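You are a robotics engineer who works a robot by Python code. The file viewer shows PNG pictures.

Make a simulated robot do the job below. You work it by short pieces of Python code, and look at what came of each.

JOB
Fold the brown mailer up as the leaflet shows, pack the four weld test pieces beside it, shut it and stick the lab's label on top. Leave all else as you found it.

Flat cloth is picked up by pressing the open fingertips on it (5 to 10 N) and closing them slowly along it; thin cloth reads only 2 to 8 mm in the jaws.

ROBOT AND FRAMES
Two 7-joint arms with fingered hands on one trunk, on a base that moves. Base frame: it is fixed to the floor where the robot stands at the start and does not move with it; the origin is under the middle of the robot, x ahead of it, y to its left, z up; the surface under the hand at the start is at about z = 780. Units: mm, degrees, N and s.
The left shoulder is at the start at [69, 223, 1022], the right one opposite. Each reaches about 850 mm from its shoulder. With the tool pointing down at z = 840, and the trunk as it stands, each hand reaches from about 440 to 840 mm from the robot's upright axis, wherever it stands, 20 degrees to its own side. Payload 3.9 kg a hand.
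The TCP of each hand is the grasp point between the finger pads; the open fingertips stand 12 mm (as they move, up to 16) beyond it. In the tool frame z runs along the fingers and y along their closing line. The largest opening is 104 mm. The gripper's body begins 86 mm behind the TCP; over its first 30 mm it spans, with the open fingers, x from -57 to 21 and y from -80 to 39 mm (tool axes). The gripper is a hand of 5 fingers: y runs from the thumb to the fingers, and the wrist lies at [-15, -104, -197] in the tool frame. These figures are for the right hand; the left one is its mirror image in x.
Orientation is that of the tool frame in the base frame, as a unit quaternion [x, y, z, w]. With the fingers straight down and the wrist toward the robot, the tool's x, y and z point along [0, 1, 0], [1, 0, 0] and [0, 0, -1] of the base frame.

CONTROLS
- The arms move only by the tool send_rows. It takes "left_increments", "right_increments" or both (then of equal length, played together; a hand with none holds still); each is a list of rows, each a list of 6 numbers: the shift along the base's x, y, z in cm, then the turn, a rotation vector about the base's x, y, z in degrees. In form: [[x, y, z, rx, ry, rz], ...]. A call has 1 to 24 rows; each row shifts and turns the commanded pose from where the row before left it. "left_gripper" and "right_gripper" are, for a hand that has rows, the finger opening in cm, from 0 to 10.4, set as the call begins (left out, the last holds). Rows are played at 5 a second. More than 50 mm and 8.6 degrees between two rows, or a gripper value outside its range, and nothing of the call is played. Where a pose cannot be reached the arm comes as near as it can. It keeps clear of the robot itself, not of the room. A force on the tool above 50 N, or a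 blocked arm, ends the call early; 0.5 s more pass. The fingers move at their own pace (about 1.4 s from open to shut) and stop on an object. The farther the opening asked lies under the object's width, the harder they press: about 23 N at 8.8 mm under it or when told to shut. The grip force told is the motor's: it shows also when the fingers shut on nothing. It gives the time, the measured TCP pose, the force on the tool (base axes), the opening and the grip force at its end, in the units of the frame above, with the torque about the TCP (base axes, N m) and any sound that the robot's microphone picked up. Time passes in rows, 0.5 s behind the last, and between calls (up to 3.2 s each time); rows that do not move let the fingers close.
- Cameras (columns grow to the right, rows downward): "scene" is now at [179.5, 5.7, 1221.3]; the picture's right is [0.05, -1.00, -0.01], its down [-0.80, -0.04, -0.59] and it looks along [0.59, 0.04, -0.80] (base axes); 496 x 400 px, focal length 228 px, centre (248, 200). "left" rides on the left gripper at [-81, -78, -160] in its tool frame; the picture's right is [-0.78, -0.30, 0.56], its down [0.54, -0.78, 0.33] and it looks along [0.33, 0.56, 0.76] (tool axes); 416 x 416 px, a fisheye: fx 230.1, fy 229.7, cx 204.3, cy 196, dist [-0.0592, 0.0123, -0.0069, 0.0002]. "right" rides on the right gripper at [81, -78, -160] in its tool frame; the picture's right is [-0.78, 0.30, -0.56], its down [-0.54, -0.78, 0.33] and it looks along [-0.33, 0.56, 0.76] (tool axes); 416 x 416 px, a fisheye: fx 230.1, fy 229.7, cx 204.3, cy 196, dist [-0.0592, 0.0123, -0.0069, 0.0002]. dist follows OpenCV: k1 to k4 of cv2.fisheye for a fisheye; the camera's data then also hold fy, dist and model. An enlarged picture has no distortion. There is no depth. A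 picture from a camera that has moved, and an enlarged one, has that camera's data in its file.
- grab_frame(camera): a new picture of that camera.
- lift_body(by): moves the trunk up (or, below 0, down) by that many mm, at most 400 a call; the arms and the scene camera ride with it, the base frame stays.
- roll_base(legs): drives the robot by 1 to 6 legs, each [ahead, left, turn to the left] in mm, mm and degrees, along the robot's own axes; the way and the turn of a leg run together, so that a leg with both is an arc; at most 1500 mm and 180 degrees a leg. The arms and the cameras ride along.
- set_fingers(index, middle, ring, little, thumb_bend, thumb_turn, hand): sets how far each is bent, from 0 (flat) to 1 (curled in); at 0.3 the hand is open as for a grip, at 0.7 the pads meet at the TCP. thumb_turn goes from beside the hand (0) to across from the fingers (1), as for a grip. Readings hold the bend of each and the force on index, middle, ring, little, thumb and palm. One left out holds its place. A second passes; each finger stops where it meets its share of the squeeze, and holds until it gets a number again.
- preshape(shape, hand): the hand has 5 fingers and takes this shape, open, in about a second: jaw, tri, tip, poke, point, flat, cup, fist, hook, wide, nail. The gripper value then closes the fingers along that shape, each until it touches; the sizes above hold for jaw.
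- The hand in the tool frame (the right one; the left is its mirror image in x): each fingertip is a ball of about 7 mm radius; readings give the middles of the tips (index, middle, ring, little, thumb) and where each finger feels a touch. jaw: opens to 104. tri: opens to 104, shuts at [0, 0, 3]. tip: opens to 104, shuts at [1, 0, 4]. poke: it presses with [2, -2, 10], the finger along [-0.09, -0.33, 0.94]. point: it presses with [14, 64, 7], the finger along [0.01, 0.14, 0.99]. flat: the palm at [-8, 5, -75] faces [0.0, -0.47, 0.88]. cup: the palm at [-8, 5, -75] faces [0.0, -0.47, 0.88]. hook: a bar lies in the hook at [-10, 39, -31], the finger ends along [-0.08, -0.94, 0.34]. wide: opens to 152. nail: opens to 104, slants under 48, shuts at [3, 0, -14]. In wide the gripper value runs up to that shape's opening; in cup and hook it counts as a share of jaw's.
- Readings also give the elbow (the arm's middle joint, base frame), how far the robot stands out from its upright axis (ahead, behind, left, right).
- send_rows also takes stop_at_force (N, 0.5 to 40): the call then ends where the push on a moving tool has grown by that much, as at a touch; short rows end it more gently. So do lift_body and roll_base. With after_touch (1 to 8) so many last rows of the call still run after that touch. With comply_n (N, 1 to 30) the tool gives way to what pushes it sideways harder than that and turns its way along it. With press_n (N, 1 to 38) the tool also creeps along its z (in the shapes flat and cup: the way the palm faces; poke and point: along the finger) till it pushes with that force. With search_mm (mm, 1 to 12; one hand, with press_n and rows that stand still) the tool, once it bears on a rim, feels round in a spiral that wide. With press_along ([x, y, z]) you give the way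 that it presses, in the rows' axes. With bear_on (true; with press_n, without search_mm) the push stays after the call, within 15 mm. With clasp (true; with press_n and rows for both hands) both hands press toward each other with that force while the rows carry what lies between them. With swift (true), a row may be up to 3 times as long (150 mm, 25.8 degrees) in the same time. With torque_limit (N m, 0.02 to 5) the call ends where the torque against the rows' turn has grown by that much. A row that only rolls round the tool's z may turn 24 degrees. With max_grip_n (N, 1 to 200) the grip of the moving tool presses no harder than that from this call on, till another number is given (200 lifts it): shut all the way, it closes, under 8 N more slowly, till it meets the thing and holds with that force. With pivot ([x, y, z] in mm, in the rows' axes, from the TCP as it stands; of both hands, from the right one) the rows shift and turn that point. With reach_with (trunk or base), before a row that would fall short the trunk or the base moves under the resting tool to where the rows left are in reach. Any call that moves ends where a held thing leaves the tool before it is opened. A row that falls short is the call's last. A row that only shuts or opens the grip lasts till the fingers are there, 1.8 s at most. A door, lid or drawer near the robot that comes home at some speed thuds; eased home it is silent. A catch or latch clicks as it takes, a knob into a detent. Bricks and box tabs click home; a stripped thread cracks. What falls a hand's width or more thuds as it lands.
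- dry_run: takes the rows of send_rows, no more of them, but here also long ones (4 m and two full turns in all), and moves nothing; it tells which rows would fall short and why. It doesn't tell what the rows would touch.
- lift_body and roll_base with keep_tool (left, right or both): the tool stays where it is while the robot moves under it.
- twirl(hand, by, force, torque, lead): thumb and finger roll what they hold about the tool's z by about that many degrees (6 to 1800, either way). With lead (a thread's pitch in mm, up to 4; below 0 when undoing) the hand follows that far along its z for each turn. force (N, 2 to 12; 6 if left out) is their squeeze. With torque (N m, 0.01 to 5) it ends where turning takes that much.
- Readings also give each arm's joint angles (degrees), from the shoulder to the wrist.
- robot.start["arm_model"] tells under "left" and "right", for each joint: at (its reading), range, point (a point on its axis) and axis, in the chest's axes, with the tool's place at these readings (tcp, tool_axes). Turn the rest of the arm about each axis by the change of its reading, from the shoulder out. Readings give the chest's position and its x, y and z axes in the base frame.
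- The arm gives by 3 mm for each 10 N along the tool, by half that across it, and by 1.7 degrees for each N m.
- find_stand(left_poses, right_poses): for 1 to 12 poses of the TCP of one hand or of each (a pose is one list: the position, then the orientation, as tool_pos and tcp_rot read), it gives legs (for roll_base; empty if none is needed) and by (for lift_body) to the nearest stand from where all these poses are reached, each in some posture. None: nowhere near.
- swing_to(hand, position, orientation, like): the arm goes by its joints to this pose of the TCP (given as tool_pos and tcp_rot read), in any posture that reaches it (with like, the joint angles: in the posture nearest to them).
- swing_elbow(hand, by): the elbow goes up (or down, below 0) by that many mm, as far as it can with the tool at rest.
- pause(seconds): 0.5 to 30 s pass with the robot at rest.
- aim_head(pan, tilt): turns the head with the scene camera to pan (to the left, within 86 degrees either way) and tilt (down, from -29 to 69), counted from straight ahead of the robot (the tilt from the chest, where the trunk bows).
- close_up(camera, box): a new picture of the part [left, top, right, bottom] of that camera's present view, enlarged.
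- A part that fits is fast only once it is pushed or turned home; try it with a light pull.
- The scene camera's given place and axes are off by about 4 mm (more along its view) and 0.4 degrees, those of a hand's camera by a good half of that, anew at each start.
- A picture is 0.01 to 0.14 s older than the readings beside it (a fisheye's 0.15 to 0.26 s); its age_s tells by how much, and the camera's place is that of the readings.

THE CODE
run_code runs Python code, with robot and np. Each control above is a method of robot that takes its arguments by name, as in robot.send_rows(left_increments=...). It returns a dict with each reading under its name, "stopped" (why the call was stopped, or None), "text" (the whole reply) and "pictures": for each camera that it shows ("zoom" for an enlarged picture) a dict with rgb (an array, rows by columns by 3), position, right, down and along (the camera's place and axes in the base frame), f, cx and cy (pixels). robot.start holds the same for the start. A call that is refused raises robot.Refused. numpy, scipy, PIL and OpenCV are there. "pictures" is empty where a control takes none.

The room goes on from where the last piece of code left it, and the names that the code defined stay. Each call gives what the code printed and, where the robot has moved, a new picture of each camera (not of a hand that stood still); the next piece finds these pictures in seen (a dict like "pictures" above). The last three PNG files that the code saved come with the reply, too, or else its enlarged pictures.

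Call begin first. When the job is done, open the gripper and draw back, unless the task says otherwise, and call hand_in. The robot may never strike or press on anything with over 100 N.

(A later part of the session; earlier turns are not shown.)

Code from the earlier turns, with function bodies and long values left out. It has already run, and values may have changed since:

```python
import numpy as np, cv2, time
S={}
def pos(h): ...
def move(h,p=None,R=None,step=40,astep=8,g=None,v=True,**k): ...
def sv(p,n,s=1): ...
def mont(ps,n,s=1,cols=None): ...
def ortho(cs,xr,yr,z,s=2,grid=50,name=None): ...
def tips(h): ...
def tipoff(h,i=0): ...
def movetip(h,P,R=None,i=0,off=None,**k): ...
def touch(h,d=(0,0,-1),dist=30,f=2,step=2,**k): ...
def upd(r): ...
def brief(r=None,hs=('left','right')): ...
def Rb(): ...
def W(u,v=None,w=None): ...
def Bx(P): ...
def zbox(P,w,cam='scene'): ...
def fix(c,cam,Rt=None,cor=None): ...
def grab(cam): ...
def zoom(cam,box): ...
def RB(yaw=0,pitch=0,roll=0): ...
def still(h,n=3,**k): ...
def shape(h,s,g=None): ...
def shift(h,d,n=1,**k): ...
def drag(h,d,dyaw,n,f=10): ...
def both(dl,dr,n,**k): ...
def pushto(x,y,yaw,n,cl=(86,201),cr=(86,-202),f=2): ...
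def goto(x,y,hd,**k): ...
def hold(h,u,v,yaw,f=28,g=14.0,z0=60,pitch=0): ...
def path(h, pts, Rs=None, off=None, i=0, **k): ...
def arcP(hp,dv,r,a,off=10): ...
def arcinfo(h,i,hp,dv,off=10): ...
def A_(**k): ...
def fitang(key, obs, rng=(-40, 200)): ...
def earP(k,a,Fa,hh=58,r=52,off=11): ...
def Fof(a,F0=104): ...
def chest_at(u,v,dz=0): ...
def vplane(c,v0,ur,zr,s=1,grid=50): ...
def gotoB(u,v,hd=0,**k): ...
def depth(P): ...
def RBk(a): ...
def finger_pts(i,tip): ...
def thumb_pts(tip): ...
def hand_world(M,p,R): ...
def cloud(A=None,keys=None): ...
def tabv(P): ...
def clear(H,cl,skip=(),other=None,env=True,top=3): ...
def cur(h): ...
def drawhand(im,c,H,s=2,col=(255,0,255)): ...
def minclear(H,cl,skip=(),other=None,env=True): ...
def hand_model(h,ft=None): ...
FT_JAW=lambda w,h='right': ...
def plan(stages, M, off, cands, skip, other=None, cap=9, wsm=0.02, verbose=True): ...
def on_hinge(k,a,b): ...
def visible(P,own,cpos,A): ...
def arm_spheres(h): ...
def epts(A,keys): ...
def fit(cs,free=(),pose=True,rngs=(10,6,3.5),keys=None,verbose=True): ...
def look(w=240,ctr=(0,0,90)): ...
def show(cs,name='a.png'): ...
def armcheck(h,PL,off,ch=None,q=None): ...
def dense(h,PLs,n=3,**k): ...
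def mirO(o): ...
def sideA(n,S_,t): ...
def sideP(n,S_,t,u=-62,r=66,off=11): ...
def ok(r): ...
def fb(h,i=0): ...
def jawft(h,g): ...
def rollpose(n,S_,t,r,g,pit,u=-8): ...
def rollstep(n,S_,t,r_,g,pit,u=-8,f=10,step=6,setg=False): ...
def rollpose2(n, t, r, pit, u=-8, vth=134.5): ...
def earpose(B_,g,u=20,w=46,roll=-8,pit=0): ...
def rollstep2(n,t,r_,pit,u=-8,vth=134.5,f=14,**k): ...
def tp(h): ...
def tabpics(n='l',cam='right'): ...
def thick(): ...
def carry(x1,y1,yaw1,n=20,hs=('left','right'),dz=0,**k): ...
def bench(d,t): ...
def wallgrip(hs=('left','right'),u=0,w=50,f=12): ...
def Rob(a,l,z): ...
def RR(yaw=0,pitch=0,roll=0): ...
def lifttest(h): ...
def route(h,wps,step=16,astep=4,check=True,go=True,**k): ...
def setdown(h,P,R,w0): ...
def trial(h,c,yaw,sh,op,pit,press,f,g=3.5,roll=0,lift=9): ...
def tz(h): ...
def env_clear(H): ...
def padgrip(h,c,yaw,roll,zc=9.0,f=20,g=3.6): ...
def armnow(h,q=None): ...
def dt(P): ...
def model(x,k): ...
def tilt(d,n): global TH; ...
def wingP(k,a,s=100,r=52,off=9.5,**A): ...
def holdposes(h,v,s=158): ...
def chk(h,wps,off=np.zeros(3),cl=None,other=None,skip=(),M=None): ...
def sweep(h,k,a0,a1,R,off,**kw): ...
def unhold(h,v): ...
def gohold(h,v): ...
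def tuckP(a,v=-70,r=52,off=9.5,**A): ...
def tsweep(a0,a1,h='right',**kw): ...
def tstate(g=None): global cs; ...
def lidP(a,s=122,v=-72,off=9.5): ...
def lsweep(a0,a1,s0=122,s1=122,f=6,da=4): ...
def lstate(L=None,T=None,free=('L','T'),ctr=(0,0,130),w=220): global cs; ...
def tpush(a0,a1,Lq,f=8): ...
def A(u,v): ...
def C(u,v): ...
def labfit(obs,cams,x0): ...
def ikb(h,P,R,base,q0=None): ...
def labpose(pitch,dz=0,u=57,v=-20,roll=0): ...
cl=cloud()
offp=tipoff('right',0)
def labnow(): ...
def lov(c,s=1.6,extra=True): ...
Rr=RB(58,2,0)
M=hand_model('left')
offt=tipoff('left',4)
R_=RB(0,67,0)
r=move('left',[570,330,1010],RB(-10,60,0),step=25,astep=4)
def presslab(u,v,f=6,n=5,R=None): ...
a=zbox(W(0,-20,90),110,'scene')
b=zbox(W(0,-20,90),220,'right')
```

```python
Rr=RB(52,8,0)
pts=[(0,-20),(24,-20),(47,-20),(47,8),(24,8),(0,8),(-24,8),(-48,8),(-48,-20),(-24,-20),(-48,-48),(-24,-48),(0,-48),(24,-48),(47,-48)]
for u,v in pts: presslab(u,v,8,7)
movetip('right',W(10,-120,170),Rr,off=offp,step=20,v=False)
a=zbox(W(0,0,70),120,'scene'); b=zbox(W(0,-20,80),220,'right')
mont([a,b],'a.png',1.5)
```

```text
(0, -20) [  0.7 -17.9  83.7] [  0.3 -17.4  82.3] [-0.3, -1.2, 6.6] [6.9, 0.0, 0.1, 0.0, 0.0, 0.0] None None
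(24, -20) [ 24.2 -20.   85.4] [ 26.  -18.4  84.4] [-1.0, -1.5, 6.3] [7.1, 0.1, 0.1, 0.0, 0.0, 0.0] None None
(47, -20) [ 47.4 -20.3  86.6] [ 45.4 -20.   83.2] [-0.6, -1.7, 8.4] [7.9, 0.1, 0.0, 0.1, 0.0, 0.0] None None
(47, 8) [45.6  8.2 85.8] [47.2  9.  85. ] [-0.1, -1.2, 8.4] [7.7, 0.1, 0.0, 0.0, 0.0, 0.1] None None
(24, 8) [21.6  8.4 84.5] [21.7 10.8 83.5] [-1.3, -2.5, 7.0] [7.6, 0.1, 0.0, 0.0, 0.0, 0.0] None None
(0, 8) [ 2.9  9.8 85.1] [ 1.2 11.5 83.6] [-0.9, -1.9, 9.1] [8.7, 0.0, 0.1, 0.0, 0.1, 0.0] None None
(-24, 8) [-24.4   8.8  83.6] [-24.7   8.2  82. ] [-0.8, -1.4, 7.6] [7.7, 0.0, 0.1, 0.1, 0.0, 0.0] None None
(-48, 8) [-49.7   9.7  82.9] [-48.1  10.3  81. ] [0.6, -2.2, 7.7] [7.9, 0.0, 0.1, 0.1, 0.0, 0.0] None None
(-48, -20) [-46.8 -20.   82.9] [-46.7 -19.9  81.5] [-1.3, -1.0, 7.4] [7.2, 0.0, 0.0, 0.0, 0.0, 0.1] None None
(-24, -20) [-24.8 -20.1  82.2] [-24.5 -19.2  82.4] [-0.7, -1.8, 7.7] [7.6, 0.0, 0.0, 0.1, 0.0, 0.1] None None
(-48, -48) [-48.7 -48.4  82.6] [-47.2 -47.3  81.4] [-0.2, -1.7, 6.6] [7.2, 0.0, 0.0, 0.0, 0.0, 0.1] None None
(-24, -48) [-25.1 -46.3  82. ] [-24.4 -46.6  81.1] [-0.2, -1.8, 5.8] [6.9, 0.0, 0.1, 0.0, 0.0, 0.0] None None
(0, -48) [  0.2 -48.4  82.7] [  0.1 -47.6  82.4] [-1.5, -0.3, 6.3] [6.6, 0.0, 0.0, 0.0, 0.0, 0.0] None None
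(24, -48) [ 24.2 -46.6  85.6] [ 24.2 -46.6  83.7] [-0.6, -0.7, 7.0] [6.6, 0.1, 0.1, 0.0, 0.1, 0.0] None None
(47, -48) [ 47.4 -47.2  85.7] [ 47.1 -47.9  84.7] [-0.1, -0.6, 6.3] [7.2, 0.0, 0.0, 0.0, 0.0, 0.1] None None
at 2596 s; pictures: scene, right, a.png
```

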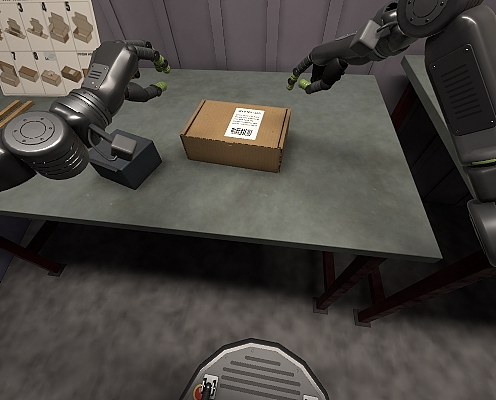

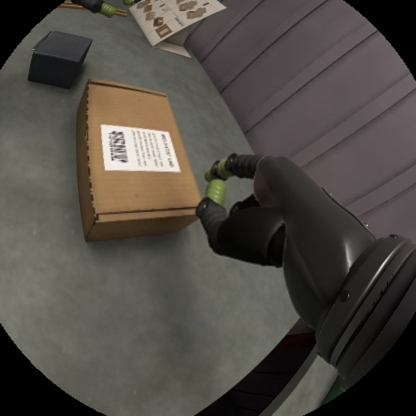

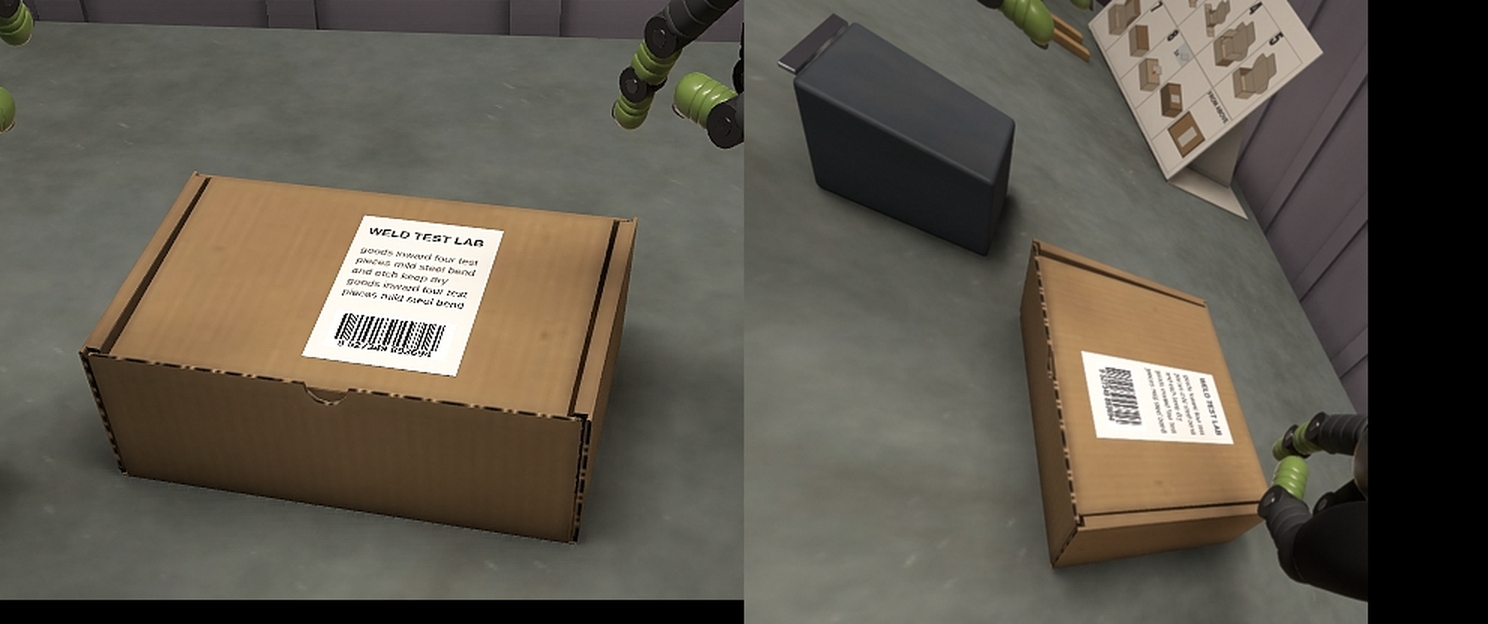

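```python
bx=[185,85,305,182]
s0=zoom('scene',bx)
movetip('right',W(-20,-8,110),Rr,off=offp,step=20,v=False)
movetip('right',W(-20,-8,95),Rr,off=offp,step=8,v=False)
r=touch('right',(0,0,-1),18,1.5,1.5)
r=still('right',4,press_n=2.5,press_along=[0,0,-1]); print(Bx(tips('right')[0]).round(1),S['right_force'])
for i in range(2):
    r=shift('right',Rb().apply([0,-10,0]),6,press_n=2.5,press_along=[0,0,-1]); print(Bx(tips('right')[0]).round(1),S['right_force'],r.get('stopped'))
shift('right',[0,0,15],2)
movetip('right',W(10,-120,170),Rr,off=offp,step=20,v=False)
s1=zoom('scene',bx)
d=np.abs(np.array(s0['rgb']).astype(int)-np.array(s1['rgb']).astype(int)).clip(0,85)*3
mont([s0,s1,d],'a.png',1.05)
```

```text
[-19.   -9.2  84.4] [0.2, -1.1, 2.6]
[-19.6 -16.9  83.3] [0.3, 1.4, 3.2] None
[-21.2 -28.6  83.3] [0.3, 1.5, 3.0] None
at 2608 s; pictures: scene, right, a.png
```

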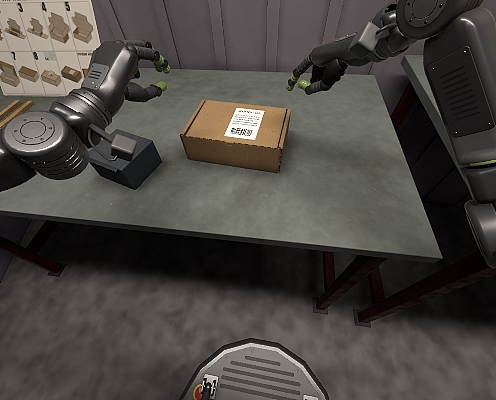

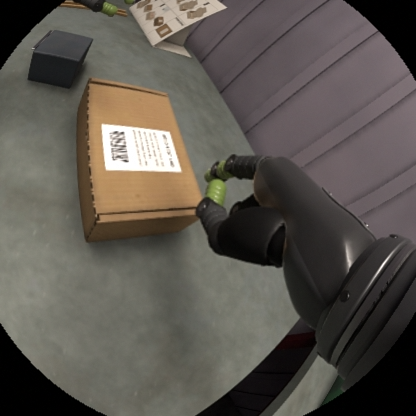

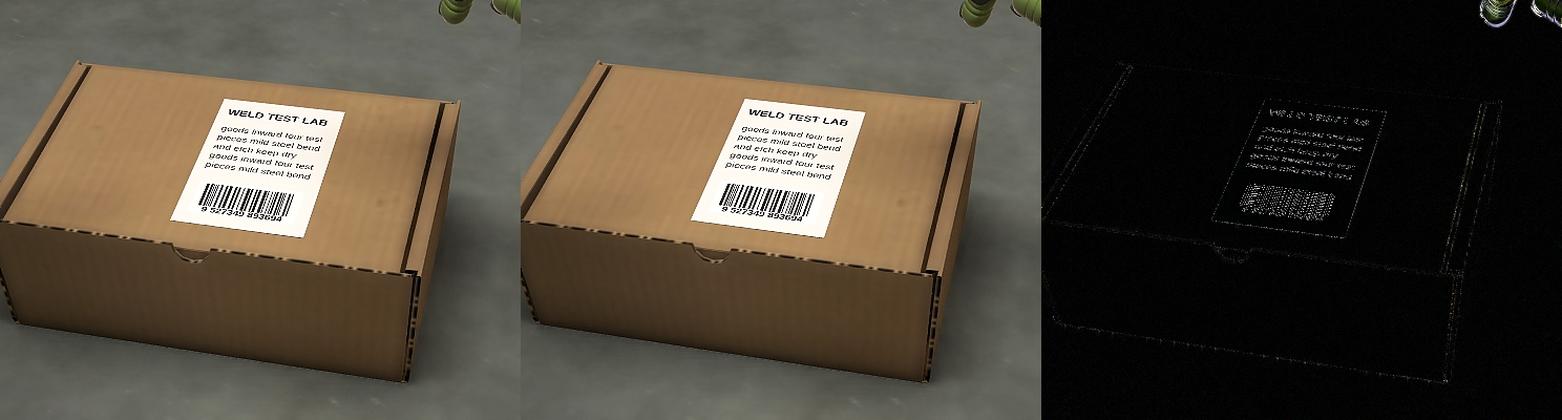

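```python
o=ortho(s1,(570,780),(85,365),783.3+78.5,s=3,grid=0)
g=cv2.cvtColor(o,cv2.COLOR_RGB2GRAY); m=(g>205).astype(np.uint8); m=cv2.morphologyEx(m,cv2.MORPH_CLOSE,np.ones((9,9),np.uint8))
cn=max(cv2.findContours(m,cv2.RETR_EXTERNAL,cv2.CHAIN_APPROX_SIMPLE)[0],key=cv2.contourArea)
bp=cv2.boxPoints(cv2.minAreaRect(cn)); print(np.round([Bx([780-y/3,365-x/3,862]) for x,y in bp],1))
movetip('right',W(-40,-260,230),RB(45,5,0),off=offp,step=25,v=False)
shape('right','jaw',10.0); shape('left','jaw',10.0)
r=upd(robot.roll_base(legs=[[-280,0,0]])); brief(r)
r=upd(robot.aim_head(pan=18,tilt=35))
c1=grab('scene'); c0=fix(robot.start['pictures']['scene'],'scene')
o0=ortho(c0,(250,1150),(-300,1150),781,s=0.55,grid=100); o1=ortho(c1,(250,1150),(-300,1150),781,s=0.55,grid=100)
mont([o0,o1],'b.png'); sv({'rgb':o},'a.png',1)
```

```text
[[ 60.   19.6  78.7]
 [ 60.1 -56.9  78.7]
 [-60.  -57.   78.7]
 [-60.1  19.5  78.7]]
left pos [ 296.8  290.5 1008.8] tip [ 327.3  281.5 1055.2] F [0.0, -0.1, 0.3] gap 97.2 ff [0.1, 0.1, 0.1, 0.0, 0.0, 0.0] J [122, 77, -112, 128, 164, 38, -72] touch None
right pos [ 348.2 -132.6 1010. ] tip [ 380.6  -85.8 1012.4] F [0.2, 0.6, -1.0] gap 98.4 ff [0.0, 0.1, 0.0, 0.1, 0.0, 0.1] J [87, 32, -29, 94, 71, -100, 3] touch None
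at 2618 s; pictures: scene, right, left, b.png, a.png
```

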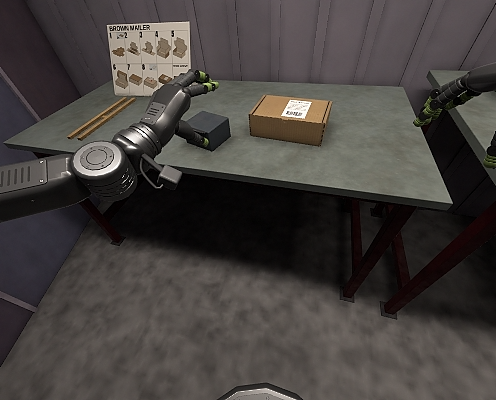

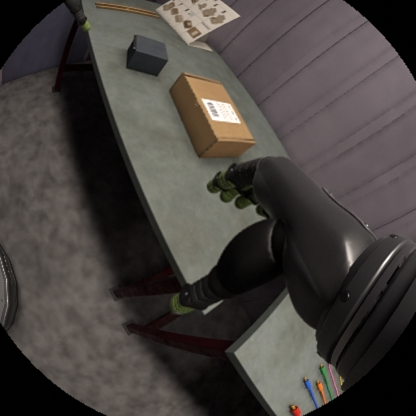

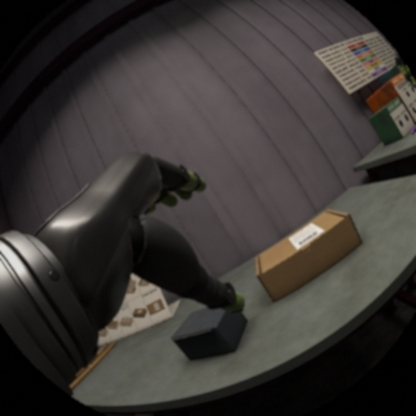

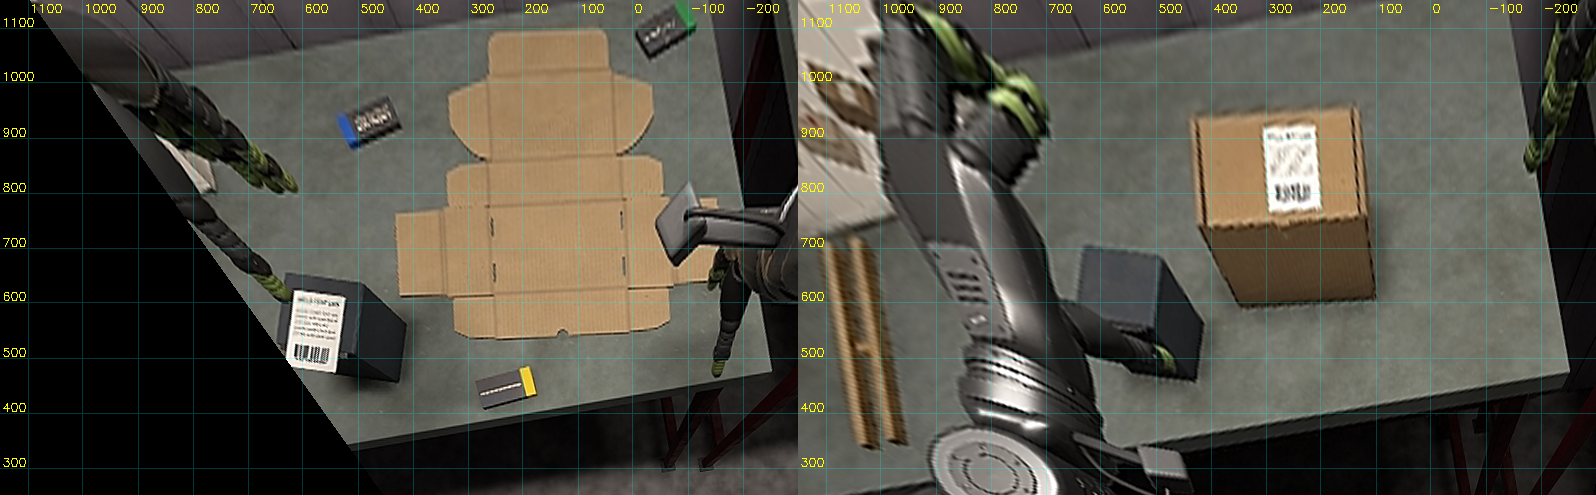

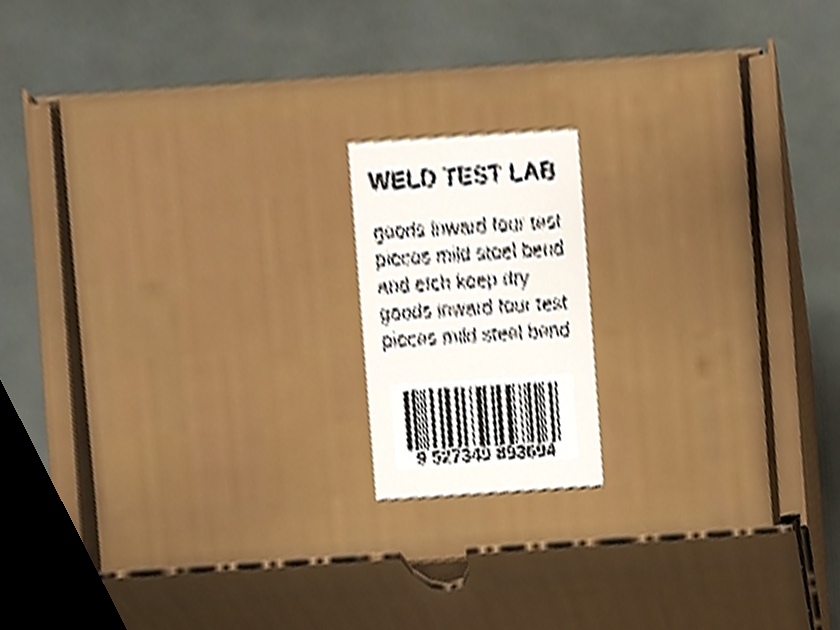

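Request:
hand_in()

```text
Handed in.
```

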